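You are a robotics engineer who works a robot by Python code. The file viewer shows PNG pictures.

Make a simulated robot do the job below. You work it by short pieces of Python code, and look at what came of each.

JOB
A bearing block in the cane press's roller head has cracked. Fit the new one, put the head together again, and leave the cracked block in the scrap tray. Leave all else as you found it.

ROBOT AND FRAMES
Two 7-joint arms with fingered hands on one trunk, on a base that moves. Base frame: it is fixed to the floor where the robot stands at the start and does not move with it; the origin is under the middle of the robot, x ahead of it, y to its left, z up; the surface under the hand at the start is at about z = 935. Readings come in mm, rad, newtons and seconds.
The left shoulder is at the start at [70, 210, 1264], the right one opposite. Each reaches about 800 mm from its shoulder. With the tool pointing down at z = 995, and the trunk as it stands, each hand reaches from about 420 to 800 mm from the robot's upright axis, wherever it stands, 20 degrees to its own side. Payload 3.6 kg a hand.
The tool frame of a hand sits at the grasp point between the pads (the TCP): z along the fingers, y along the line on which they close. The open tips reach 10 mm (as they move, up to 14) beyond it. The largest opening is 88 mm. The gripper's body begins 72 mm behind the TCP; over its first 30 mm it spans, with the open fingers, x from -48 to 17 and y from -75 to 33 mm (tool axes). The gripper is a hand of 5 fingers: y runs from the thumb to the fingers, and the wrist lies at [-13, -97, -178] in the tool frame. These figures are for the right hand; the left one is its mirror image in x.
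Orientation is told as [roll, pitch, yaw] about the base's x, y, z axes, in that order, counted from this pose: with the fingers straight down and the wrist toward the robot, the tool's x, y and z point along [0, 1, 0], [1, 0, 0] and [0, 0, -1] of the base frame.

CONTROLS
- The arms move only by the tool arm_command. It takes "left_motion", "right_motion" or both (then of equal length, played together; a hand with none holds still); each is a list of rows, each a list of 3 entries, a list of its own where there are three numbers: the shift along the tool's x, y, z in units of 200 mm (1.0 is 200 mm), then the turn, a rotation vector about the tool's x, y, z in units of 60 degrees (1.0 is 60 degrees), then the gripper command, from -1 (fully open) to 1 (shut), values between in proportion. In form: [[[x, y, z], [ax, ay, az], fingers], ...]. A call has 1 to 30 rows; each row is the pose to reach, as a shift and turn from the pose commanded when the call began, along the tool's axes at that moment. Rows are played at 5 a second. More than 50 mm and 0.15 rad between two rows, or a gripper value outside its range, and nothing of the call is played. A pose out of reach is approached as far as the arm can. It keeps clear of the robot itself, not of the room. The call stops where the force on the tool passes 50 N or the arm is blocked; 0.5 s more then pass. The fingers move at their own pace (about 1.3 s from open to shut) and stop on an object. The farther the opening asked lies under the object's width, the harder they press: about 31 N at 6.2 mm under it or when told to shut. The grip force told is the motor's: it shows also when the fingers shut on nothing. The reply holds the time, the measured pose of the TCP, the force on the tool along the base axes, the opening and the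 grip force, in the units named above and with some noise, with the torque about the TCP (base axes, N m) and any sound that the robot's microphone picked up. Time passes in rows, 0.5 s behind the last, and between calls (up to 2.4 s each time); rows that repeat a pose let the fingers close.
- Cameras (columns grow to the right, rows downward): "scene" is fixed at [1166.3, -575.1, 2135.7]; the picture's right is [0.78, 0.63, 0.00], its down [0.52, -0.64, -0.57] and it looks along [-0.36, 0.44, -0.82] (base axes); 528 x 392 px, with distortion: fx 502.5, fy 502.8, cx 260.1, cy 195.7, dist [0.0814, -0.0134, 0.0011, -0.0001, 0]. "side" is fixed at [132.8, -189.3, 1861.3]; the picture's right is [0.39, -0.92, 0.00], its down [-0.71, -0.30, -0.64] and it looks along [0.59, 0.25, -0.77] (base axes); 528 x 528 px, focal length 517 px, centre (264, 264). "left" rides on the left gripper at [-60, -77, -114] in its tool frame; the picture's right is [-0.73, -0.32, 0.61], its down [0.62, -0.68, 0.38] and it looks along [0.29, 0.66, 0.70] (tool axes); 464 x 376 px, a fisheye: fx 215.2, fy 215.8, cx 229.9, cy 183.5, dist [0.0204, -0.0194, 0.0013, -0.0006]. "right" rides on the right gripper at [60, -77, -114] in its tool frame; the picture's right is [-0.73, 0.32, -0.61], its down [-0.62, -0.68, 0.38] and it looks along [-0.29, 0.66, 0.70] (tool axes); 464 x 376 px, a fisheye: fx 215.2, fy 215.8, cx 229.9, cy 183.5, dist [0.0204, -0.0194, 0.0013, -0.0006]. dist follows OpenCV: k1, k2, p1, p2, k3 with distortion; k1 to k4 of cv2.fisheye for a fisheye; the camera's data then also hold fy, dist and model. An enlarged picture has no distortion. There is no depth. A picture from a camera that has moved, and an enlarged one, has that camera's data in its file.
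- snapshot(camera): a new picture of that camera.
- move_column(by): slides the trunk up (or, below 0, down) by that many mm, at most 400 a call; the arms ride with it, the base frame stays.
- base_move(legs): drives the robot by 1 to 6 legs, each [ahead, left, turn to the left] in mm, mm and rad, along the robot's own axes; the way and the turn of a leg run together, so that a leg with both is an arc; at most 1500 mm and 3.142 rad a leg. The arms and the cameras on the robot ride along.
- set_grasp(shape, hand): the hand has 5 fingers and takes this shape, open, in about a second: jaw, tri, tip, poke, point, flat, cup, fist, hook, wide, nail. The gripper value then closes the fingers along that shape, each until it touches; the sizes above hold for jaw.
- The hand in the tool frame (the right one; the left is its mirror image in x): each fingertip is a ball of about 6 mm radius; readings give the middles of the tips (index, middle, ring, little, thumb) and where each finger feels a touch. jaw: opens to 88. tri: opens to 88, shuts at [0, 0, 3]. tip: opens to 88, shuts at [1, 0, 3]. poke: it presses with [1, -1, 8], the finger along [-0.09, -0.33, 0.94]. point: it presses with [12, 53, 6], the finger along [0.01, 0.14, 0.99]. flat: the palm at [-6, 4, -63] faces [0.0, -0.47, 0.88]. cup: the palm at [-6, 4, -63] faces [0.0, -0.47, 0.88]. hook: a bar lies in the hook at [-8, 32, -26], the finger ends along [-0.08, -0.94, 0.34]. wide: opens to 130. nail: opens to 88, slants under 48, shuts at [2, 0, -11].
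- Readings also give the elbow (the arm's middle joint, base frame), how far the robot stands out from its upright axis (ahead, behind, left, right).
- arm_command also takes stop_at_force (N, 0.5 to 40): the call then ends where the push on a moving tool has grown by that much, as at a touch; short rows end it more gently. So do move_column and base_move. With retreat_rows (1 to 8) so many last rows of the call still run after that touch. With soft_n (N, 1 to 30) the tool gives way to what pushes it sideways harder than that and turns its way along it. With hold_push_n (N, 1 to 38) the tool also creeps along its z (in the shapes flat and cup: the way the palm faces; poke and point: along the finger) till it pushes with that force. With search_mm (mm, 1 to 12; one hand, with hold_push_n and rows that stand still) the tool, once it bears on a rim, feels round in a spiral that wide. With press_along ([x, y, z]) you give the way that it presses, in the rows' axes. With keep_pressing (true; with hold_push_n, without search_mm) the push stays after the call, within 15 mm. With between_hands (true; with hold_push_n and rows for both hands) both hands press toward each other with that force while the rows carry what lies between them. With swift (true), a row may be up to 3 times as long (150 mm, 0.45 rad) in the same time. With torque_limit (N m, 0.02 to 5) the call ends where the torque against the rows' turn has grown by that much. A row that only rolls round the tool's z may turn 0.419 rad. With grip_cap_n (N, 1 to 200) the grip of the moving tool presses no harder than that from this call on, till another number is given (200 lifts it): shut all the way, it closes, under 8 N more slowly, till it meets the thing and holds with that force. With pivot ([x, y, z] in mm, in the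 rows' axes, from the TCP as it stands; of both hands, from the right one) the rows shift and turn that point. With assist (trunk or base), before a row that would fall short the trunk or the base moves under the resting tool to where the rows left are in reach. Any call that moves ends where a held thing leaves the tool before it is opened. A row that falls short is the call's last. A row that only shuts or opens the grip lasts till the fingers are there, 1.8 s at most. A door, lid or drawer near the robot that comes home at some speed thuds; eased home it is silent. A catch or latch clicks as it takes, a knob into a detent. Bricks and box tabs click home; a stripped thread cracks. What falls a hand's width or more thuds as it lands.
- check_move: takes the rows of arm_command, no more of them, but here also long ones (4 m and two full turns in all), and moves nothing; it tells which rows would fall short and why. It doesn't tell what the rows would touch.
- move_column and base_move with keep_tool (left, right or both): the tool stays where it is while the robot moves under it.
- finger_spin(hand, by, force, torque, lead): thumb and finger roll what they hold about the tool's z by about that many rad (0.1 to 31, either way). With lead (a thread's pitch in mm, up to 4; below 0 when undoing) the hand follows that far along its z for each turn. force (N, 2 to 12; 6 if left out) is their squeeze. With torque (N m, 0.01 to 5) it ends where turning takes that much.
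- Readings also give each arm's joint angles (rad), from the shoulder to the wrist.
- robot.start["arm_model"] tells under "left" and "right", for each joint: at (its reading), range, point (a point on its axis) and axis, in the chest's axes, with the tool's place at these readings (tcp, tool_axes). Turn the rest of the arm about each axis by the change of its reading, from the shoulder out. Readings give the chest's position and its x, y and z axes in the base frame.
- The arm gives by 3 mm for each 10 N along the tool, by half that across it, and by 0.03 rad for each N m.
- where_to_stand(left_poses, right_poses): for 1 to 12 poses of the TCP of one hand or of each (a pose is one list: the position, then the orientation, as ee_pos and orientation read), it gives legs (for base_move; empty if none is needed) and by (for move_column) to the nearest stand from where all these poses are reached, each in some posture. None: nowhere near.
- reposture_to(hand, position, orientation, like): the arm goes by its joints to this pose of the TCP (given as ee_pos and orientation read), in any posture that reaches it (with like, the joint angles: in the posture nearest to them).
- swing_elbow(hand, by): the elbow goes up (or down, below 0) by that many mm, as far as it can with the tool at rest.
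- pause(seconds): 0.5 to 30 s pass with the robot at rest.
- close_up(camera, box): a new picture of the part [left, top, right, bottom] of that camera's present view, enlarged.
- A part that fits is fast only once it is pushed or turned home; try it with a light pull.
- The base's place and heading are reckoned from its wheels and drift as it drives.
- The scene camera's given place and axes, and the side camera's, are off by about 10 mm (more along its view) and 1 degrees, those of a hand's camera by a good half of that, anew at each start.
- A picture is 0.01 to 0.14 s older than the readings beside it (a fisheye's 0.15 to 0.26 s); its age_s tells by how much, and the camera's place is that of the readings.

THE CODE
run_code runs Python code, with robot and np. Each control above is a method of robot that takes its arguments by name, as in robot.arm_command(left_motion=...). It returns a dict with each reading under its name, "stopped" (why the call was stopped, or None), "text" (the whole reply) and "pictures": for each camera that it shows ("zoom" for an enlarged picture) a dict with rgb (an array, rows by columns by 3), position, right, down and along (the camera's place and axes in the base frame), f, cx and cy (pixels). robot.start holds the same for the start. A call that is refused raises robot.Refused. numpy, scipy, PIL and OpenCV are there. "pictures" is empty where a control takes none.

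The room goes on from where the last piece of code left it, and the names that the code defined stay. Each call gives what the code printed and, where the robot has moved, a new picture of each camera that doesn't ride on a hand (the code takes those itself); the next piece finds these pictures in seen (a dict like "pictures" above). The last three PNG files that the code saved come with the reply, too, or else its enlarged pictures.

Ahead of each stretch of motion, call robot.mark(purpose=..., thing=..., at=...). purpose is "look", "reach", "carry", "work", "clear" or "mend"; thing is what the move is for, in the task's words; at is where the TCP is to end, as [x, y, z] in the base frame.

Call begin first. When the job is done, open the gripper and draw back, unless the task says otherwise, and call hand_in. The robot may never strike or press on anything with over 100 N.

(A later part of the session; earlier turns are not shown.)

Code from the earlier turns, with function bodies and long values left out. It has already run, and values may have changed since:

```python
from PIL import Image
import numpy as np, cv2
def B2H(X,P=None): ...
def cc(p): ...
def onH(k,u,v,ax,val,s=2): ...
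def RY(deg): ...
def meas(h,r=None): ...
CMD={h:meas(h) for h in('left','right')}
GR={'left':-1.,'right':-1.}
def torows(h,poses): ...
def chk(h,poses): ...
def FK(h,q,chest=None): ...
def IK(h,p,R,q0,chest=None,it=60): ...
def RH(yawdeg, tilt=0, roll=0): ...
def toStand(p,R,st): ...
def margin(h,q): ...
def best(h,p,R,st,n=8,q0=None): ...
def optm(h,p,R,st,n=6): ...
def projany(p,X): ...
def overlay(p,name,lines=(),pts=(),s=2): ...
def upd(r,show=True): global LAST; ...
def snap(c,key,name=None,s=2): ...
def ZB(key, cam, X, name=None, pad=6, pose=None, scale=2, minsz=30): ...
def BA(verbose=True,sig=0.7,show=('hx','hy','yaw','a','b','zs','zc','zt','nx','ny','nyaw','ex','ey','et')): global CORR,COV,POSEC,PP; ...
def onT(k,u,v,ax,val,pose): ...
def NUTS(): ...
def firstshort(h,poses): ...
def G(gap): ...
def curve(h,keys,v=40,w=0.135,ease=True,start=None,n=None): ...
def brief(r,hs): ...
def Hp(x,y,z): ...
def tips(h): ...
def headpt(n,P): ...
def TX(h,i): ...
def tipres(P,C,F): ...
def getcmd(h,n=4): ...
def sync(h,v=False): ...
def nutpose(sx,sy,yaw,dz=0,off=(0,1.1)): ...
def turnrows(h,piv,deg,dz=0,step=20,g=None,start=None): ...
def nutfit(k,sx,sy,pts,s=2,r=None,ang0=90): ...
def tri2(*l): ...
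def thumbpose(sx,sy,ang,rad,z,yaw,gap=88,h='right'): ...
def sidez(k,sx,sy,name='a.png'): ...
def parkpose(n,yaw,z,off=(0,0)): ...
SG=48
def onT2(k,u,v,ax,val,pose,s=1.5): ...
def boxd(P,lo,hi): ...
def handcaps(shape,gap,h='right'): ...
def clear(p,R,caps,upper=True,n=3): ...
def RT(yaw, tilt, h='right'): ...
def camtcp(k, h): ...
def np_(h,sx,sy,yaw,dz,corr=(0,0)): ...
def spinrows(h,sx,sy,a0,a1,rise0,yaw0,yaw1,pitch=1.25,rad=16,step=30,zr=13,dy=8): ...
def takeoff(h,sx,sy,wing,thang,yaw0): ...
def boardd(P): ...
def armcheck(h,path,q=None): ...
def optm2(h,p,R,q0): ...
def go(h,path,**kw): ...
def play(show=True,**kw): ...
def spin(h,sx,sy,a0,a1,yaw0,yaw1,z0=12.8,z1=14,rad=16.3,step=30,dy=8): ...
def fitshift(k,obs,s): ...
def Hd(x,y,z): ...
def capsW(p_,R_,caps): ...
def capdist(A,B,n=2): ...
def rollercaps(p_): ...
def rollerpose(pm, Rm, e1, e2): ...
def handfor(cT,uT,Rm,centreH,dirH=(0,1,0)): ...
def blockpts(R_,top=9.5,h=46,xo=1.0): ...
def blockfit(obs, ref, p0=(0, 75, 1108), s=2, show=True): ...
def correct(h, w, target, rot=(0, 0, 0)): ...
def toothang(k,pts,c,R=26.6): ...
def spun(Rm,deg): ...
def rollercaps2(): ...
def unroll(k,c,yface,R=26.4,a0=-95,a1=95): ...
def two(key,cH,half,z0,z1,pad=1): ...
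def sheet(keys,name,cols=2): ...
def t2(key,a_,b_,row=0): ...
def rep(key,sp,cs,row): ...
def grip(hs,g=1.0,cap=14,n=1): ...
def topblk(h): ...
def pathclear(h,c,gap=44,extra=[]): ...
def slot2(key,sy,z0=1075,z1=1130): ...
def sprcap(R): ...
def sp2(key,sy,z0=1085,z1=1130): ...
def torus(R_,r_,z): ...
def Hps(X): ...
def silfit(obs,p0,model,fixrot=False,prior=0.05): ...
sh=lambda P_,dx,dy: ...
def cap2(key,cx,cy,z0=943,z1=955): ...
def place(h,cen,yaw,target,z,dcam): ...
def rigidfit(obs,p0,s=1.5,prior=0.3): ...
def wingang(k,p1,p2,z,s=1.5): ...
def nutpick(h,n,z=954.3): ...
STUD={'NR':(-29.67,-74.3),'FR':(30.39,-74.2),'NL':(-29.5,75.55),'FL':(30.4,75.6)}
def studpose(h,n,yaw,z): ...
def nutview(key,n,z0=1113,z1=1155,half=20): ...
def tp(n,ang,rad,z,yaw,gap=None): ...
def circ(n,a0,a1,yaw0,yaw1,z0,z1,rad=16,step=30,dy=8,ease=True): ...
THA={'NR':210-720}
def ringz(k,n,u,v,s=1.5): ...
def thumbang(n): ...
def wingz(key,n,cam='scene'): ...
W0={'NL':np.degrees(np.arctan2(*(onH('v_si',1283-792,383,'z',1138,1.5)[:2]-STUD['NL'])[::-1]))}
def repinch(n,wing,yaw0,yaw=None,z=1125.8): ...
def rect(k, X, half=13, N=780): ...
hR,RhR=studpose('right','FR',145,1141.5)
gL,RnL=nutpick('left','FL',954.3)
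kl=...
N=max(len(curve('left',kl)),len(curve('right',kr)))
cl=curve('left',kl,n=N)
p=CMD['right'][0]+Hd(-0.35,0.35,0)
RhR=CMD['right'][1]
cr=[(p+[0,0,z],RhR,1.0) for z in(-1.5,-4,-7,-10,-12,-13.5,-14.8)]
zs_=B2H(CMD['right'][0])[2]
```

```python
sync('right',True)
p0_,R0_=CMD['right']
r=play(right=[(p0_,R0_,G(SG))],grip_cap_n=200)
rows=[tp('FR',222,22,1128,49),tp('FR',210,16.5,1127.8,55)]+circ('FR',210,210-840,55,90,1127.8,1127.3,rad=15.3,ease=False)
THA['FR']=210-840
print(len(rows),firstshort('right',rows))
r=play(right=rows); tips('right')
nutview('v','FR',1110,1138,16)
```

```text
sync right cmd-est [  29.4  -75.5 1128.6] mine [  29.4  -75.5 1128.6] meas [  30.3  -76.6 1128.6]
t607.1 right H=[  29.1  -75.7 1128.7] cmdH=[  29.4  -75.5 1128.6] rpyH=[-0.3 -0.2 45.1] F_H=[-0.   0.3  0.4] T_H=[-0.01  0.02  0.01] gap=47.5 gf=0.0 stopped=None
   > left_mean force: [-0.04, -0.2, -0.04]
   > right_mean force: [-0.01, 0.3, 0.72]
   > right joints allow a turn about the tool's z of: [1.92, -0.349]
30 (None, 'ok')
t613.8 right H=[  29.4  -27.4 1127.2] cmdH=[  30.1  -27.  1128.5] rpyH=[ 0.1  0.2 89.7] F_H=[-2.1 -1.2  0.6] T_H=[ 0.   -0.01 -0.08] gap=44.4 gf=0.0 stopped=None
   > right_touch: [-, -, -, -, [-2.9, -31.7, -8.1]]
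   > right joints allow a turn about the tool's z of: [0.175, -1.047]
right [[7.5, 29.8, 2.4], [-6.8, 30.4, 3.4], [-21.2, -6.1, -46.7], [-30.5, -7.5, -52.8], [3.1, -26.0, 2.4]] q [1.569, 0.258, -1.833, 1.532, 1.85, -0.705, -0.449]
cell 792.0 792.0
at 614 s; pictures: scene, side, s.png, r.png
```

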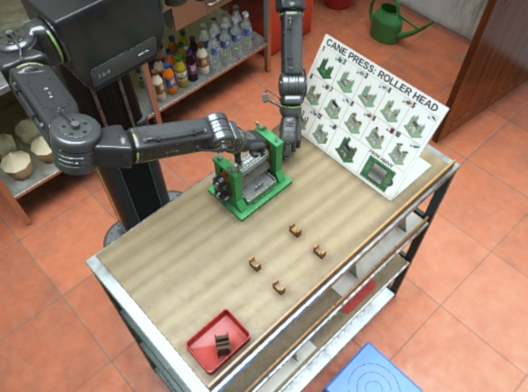

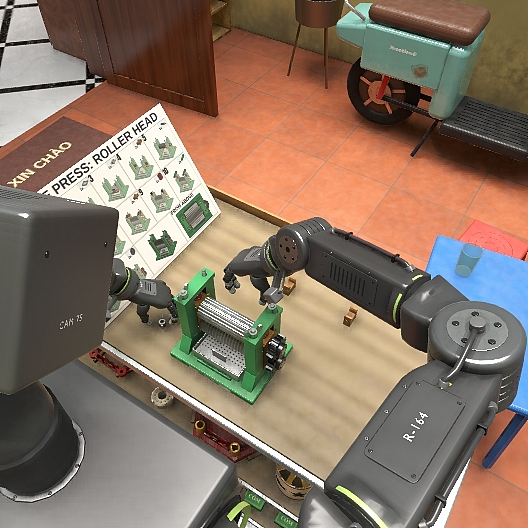

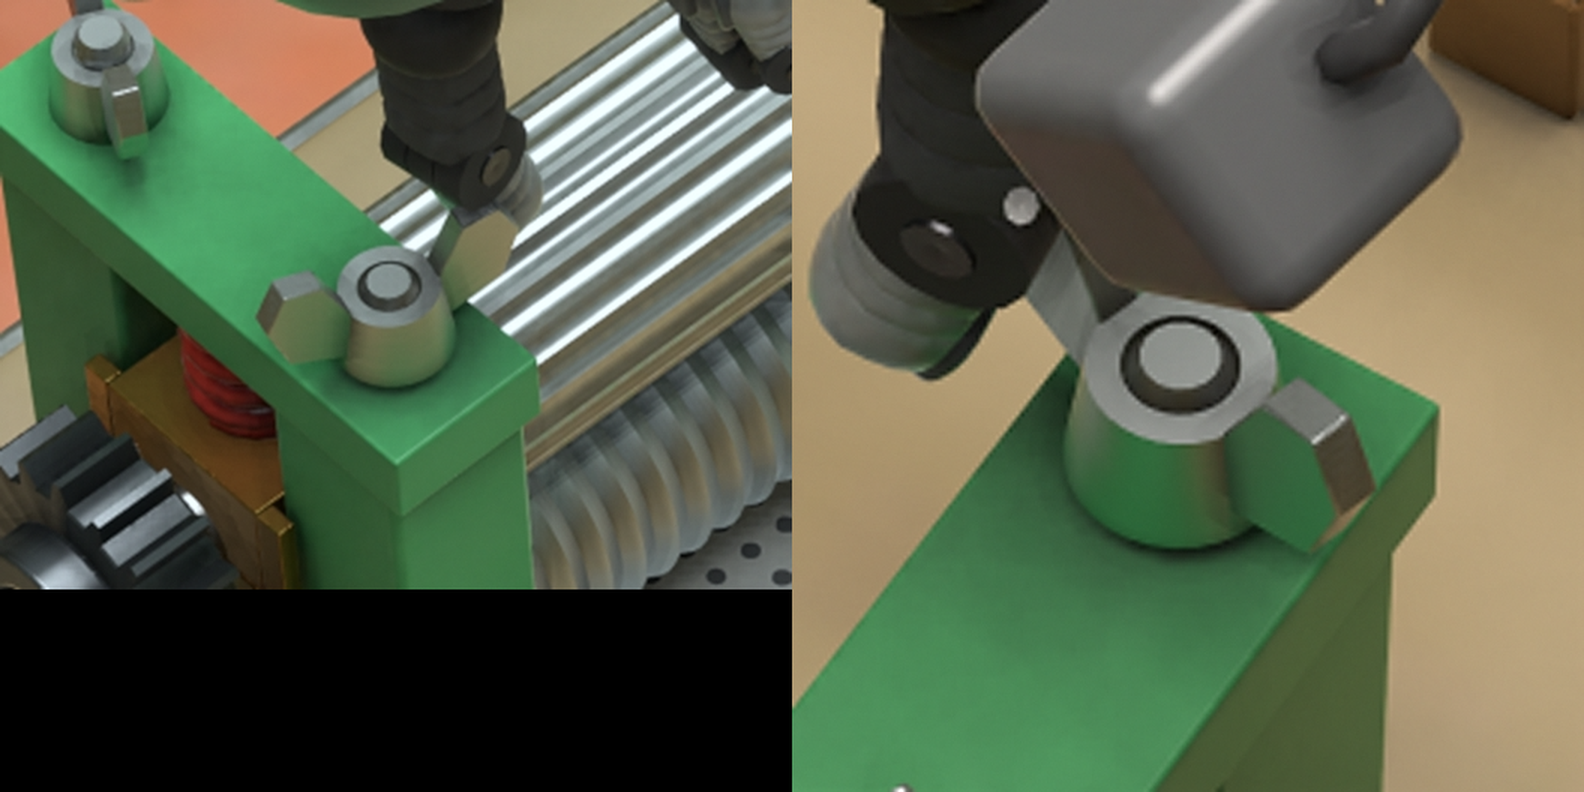

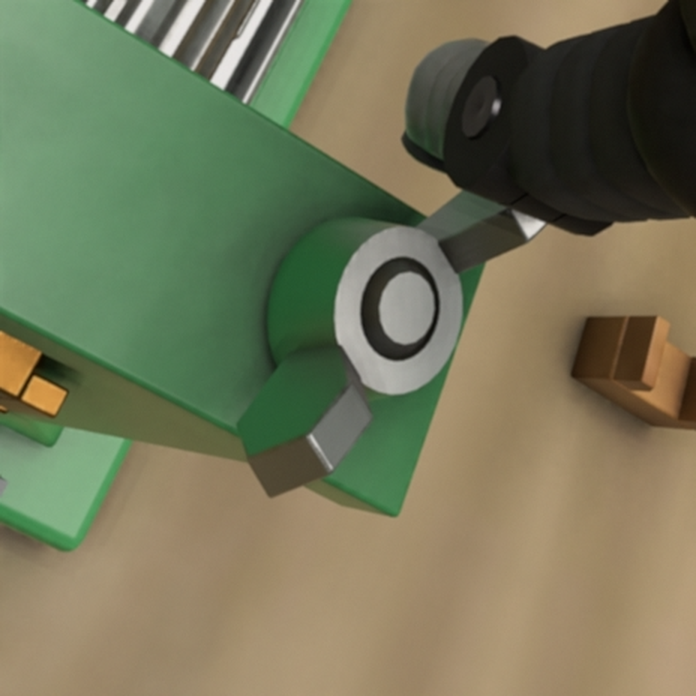

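```python
a0=THA['FR']
rows=[tp('FR',a0-10,13.8,1127.3,90),tp('FR',a0-35,14.2,1127.3,90)]+circ('FR',a0-35,-1185,90,100,1127.3,1126.8,rad=15,ease=False,dy=1)+[tp('FR',-1198,15,1126.8,100)]
THA['FR']=-1198
r=play(right=rows); tips('right')
nutview('v','FR',1110,1138,16)
```

```text
t619.1 right H=[  18.5  -57.  1128.7] cmdH=[  17.5  -56.1 1128. ] rpyH=[  0.2   0.1 100.1] F_H=[ 2.5 -0.6  0.3] T_H=[-0.02 -0.01  0.07] gap=53.3 gf=0.1 stopped=None
   > right_touch: [-, -, -, -, [3.3, -31.9, 3.0]]
   > right joints allow a turn about the tool's z of: [0.349, -1.047]
right [[7.5, 29.8, 2.4], [-6.8, 30.4, 3.4], [-21.2, -6.1, -46.7], [-30.5, -7.5, -52.8], [0.3, -35.7, 3.1]] q [1.545, 0.333, -1.803, 1.564, 1.97, -0.799, -0.73]
cell 792.0 792.0
at 619 s; pictures: scene, side, s.png, r.png
```

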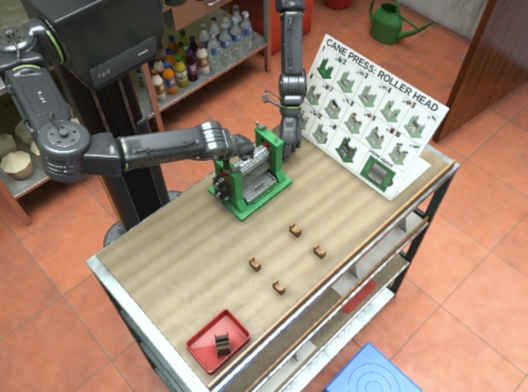

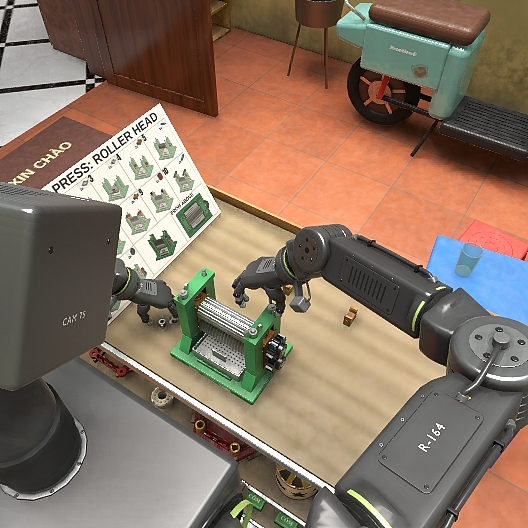

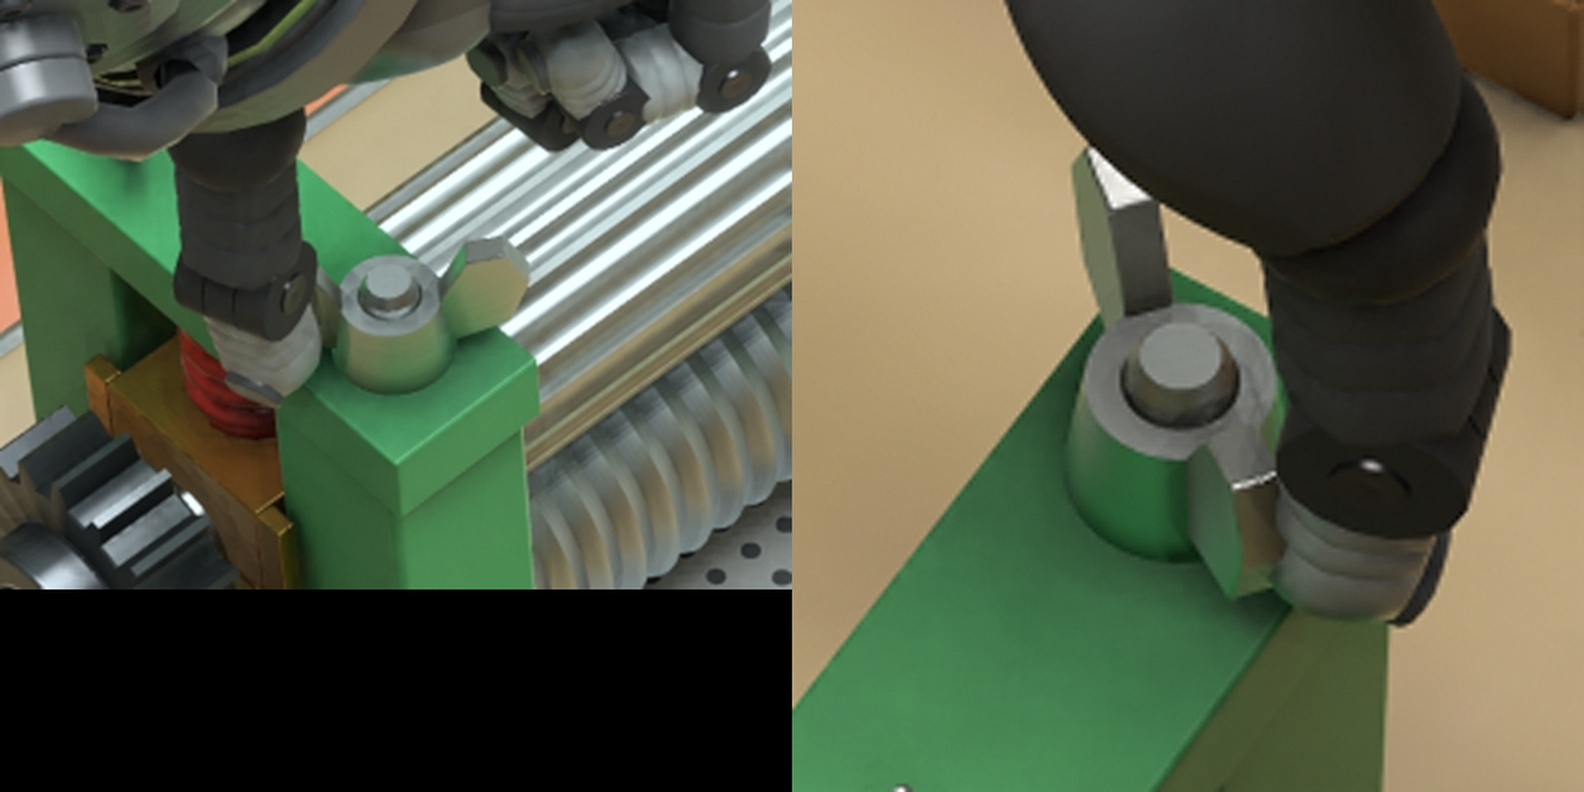

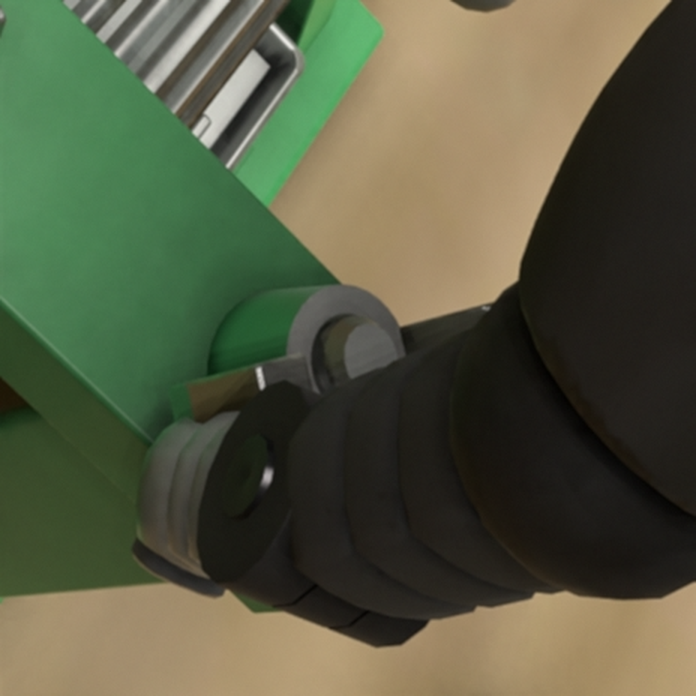

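```python
wg=wingang('v_si',(1122-792,178),(1246-792,461),1132.7); print(wg)
rows,yw=repinch('FR',wg[0],100,yaw=wg[0]+82); print(yw,len(rows),[B2H(p).round(1) for p,R,g in rows])
assert firstshort('right',rows)[0] is None
r=play(right=rows)
r=grip(['right'],1.0,18); tips('right')
nutview('v','FR',1110,1138,16)
```

```text
(52.0, array([  30.5,  -74.7, 1132.7]), 13.3)
134.0 5 [array([  19.5,  -63.4, 1127.7]), array([  20.9,  -68.3, 1127.2]), array([  23.6,  -72.3, 1126.8]), array([  26.3,  -73.2, 1126.3]), array([  29.6,  -75.1, 1125.8])]
t621.0 right H=[  28.5  -73.9 1125.4] cmdH=[  29.6  -75.1 1125.8] rpyH=[  0.3   0.  134.1] F_H=[ 0.1 -0.5 -0.6] T_H=[0. 0. 0.] gap=32.4 gf=0.1 stopped=None
   > right joints allow a turn about the tool's z of: [1.047, -0.349]
t623.1 right H=[  29.7  -74.9 1126.7] cmdH=[  29.6  -75.1 1125.8] rpyH=[  0.3   0.  134. ] F_H=[ 0.5 -0.5  0.3] T_H=[ 0.   -0.03 -0.02] gap=5.8 gf=12.4 stopped=None
   > left_mean force: [-0.08, 0.04, 0.21]
   > right_mean force: [0.36, 0.0, 0.46]
   > right_touch: [[6.9, 4.0, 3.3], [-4.8, 6.7, 8.4], -, -, [-0.1, -8.1, 2.8]]
   > right joints allow a turn about the tool's z of: [1.047, -0.349]
right [[7.9, 7.2, 3.1], [-8.0, 7.9, 3.5], [-20.6, -6.2, -51.3], [-30.0, -7.1, -57.2], [-0.5, -11.8, 1.8]] q [1.443, 0.199, -1.66, 1.211, 2.142, -1.3, -1.457]
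cell 792.0 792.0
at 623 s; pictures: scene, side, s.png, r.png
```

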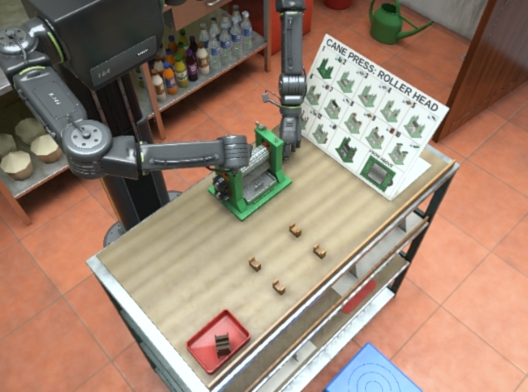

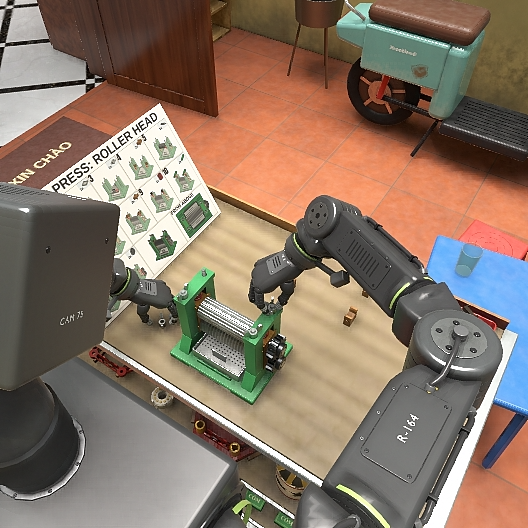

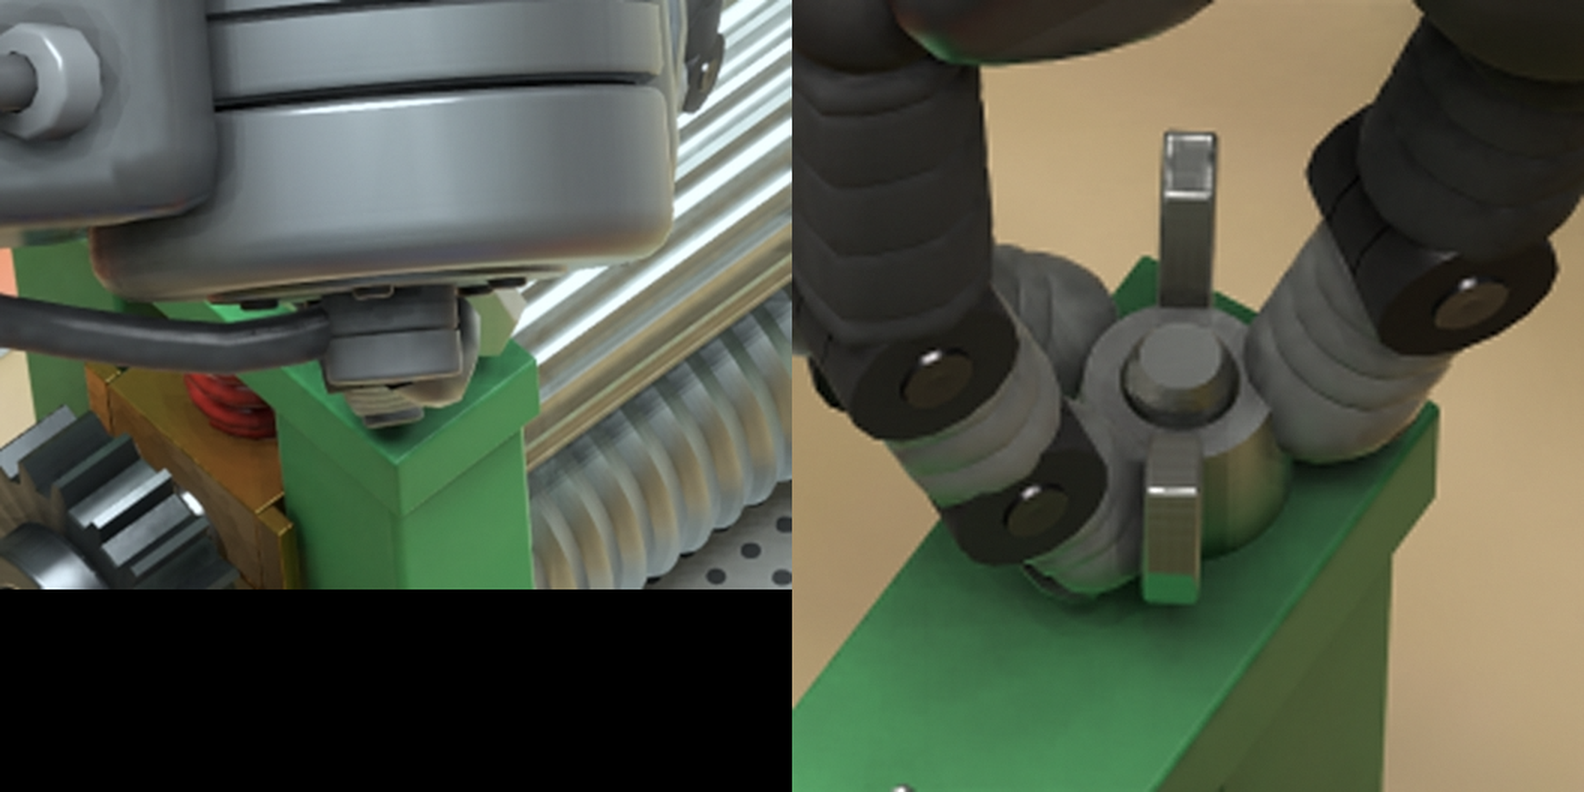

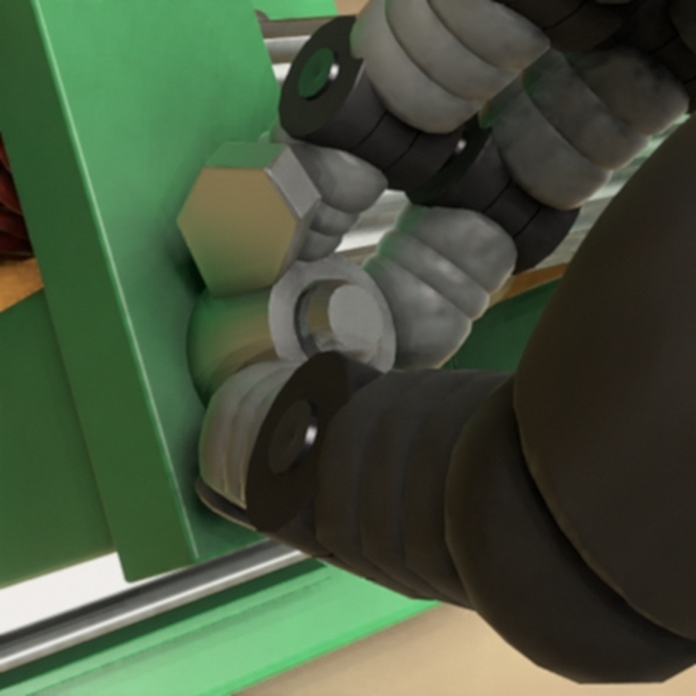

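```python
rows=turnrows('right',(-0.4,0.0),-135,0,step=8)
print(firstshort('right',rows))
r=play(right=rows,torque_limit=0.33); tips('right')
nutview('v','FR',1110,1138,16)
```

```text
(None, 'ok')
t629.0 right H=[  28.2  -71.8 1126.1] cmdH=[  29.4  -71.2 1126.6] rpyH=[ 0.6 -0.4  7.9] F_H=[-2.1  3.9 -0.4] T_H=[ 0.03 -0.05  0.2 ] gap=4.4 gf=17.7 stopped=stopped in row 18 (right hand): the torque grew by the amount asked; the commanded pose is now the measured one
   > right_touch: [[3.2, 1.8, 3.5], [-8.3, 8.8, 5.2], -, -, [-0.3, -7.9, 2.3]]
   > right joints allow a turn about the tool's z of: [1.396, -0.873]
   > stopped in row 18 (right hand): the torque grew by the amount asked; the commanded pose is now the measured one
right [[6.2, 2.2, 2.2], [-6.0, 9.7, 3.3], [-21.0, -3.2, -54.5], [-30.5, -4.9, -59.1], [-2.0, -9.6, 2.8]] q [1.667, 0.213, -1.953, 1.901, 0.846, -1.246, 1.782]
cell 792.0 792.0
at 629 s; pictures: scene, side, s.png, r.png
```

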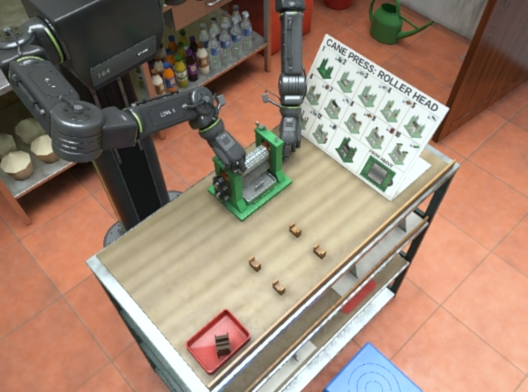

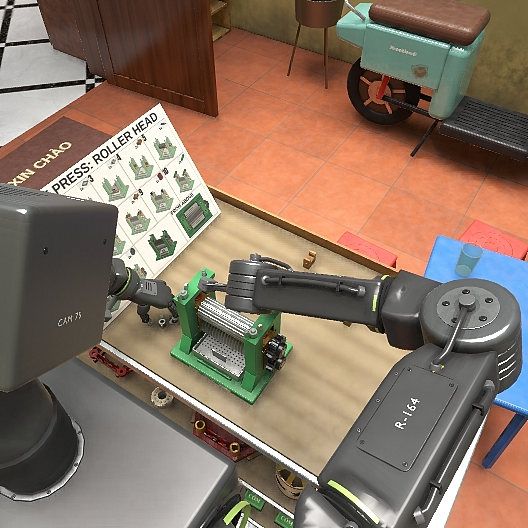

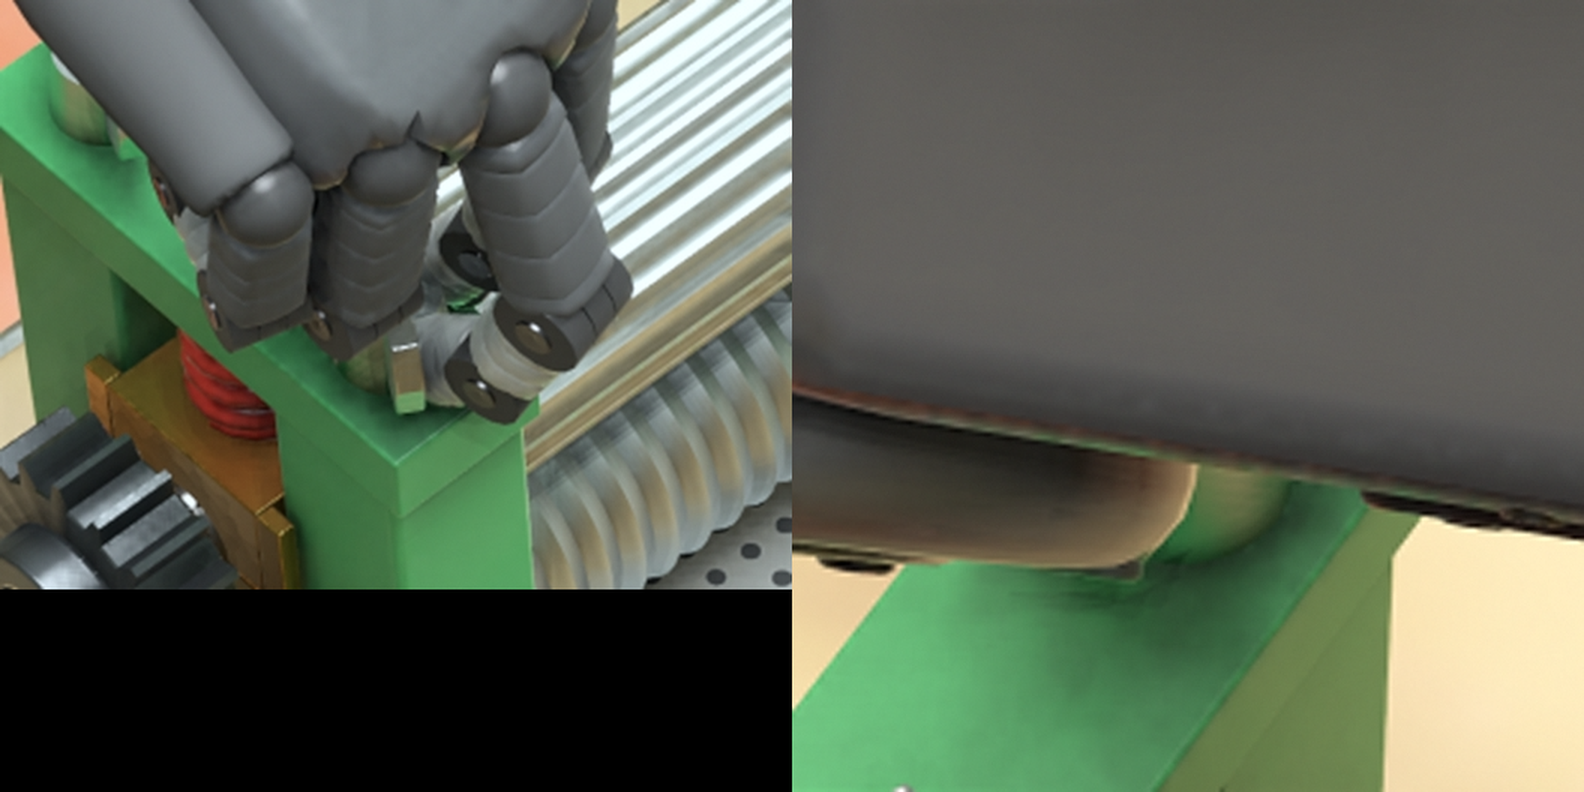

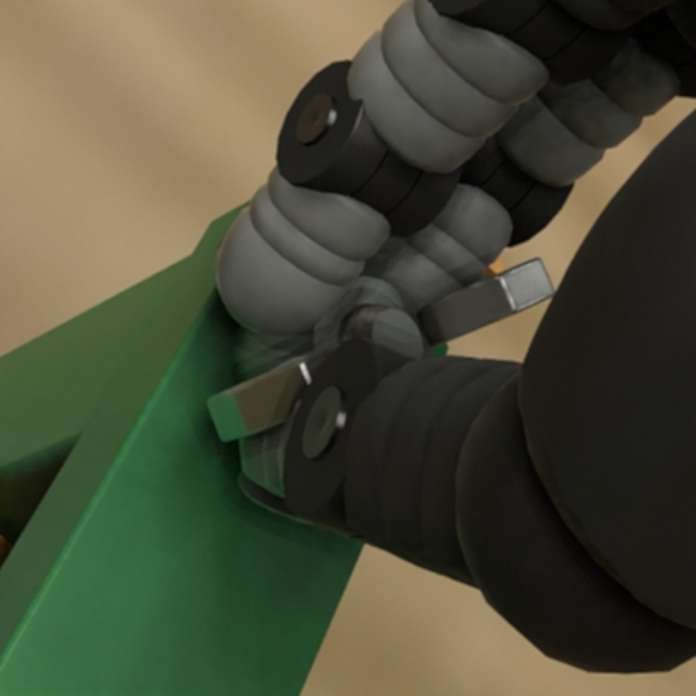

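```python
tips('left'); print([(j['range']) for j in robot.start['arm_model']['left']['joints']] if 'joints' in robot.start['arm_model']['left'] else robot.start['arm_model']['left'].keys())
sync('left',True); sync('right',True)
print(B2H(gL), chk('left',[(gL+[0,0,-1],RnL,G(30))])[:300])
for c in ('scene','side'): snap(c,c)
two('nFL',(-23.5,163),22,943,968); sheet(['nFL_sc','nFL_si'],'s.png')
ZB('kL_h','left',[Hp(-23.5+x,163+y,z) for x in(-22,22) for y in(-25,25) for z in(943,968)],'r.png',scale=1.5)
```

```text
left [[-6.7, 22.2, 3.2], [7.3, 22.1, 3.1], [21.1, -5.7, -45.3], [29.4, -6.6, -51.5], [-0.1, -23.5, 3.1]] q [1.236, 1.213, -2.042, 1.794, 1.36, -0.218, -0.222]
dict_keys(['at', 'range', 'point', 'axis', 'slides', 'tcp', 'tool_axes'])
sync left cmd-est [-22.2 164.5 957.5] mine [-23.1 165.6 957.5] meas [-21.1 165.4 957.7]
sync right cmd-est [  29.4  -71.2 1126.6] mine [  29.4  -71.2 1126.6] meas [  28.2  -71.8 1126.1]
[-24.56 162.21 954.3 ] every row is in reach
left fingertips at the last pose, as now bent (base frame): [[602.0, 234.0, 950.0], [613.0, 242.0, 950.0], [609.0, 273.0, 999.0], [616.0, 279.0, 1005.0], [582.0, 275.0, 950.0]]
cell 792.0 792.0
at 629 s; pictures: scene, side, s.png, r.png
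```

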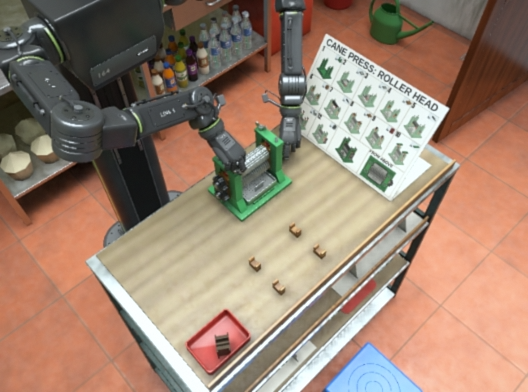

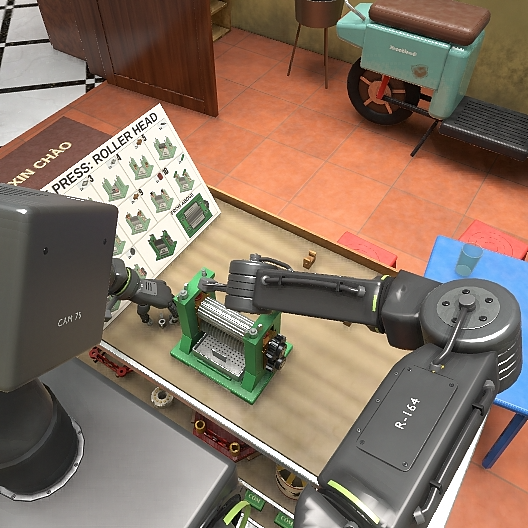

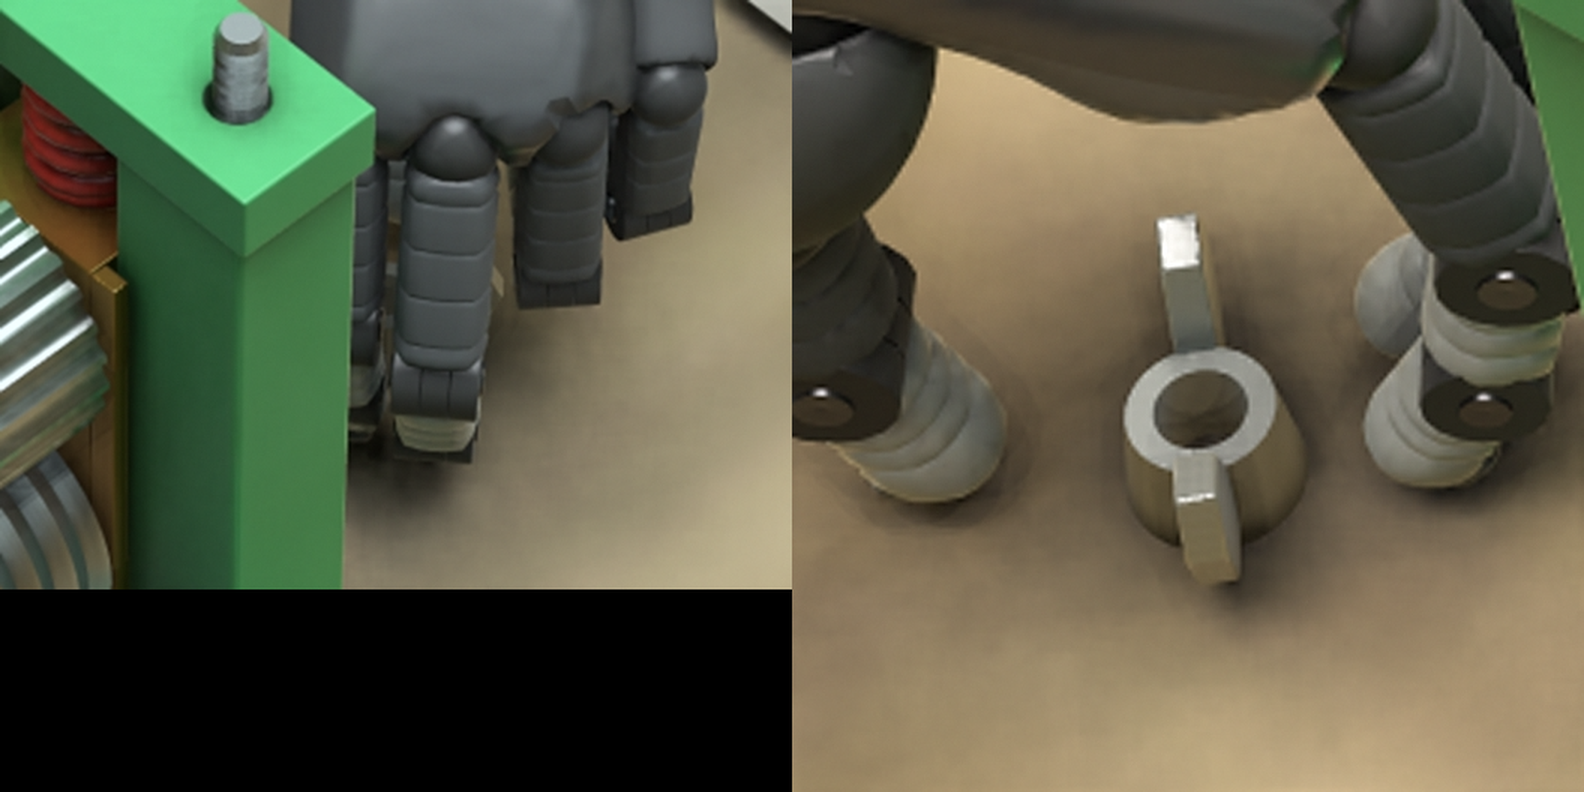

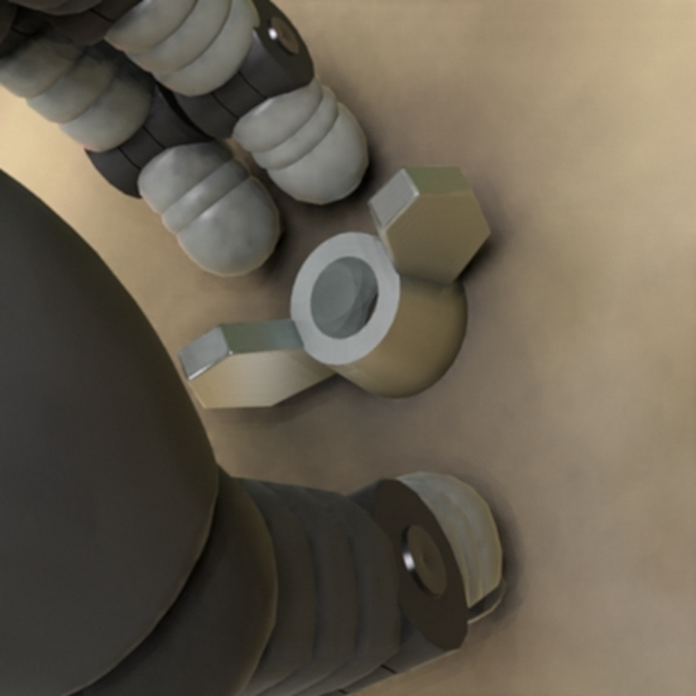

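```python
pR0,RR0=CMD['right']; pL0,RL0=CMD['left']
robot.mark(purpose='clear',thing='wing nut (far right)',at=[float(x) for x in Hp(-10,-250,1230)])
r=grip(['right'],G(34),200)
kr=[(pR0+[0,0,24],None,G(34),14),(Hp(24,-110,1185),RH(22),G(50)),(Hp(-10,-250,1230),RH(45),-1.0)]
cr=curve('right',kr); N=len(cr)
cl=curve('left',[(gL+[0,0,1],RnL,G(31)),(gL+[0,0,-0.6],RnL,G(31))],n=5); cl=cl+[cl[-1]]*(N-5)
cl=[(p,R,GR['left']) for p,R,g in cl]
print(N,armcheck('right',cr),firstshort('right',cr),pathclear('right',cr,40)[:4])
assert firstshort('right',cr)[0] is None
r=play(left=cl,right=cr); tips('left'); sync('left',True)
for c in ('scene','side'): snap(c,c)
two('nFL',(-23.5,163),22,943,968); wingz('w1','FR'); wingz('w2','FR','side'); sheet(['nFL_sc','nFL_si','w1','w2'],'s.png')
ZB('kL_h','left',[Hp(-23.5+x,163+y,z) for x in(-22,22) for y in(-25,25) for z in(943,968)],'r.png',scale=1.5)
ZB('nowR','scene',[Hp(x,-75+y,z) for x in(-50,50) for y in(-20,20) for z in(1085,1135)],None,pad=1)
Image.fromarray(np.hstack([rect('c2',(30,-75,1125)),rect('nowR',(*STUD['FR'],1125))])).save('a.png')
```

```text
t631.2 right H=[  28.8  -69.6 1126.2] cmdH=[  29.4  -71.2 1126.6] rpyH=[ 0.6 -0.3  8. ] F_H=[-0.4 -0.4 -0.4] T_H=[ 0.01 -0.01  0.  ] gap=34.8 gf=0.1 stopped=None
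   > left_mean force: [0.05, 0.1, 0.03]
   > right_mean force: [-0.08, -0.17, -0.39]
   > right joints allow a turn about the tool's z of: [1.222, -0.873]
10 board 445 cam 374 head 130 margin 0.17 err 0.000 (None, 'ok') [('mid-stud', 15.8), ('mid-stud', 19.7), ('mid-stud', 28.2), ('index-stud', 38.6)]
t633.9 left H=[-22.8 163.2 953.8] cmdH=[-24.6 162.2 953.7] rpyH=[ -0.1   0.3 -46.7] F_H=[-0.3 -0.2  2.5] T_H=[-0.02  0.01 -0.01] gap=32.6 gf=0.0 stopped=None
t633.9 right H=[ -11.5 -248.6 1232.5] cmdH=[ -10. -250. 1230.] rpyH=[-0.3  0.2 44.6] F_H=[ 0.2 -0.2 -0.4] T_H=[-0.01 -0.03  0.02] gap=83.6 gf=0.0 stopped=None
   > left_touch: [[-10.8, 23.3, 10.2], -, -, -, -]
   > left joints allow a turn about the tool's z of: [0.0, 0.0]
   > right joints allow a turn about the tool's z of: [2.618, -1.92]
left [[-6.7, 22.2, 3.2], [7.3, 22.1, 3.1], [21.1, -5.7, -45.3], [29.4, -6.6, -51.5], [0.0, -22.7, 1.9]] q [1.229, 1.215, -2.042, 1.794, 1.368, -0.204, -0.213]
sync left cmd-est [-24.7 162.4 953.6] mine [-24.6 162.2 953.7] meas [-22.8 163.2 953.8]
cell 792.0 792.0
at 634 s; pictures: scene, side, s.png, r.png, a.png
```

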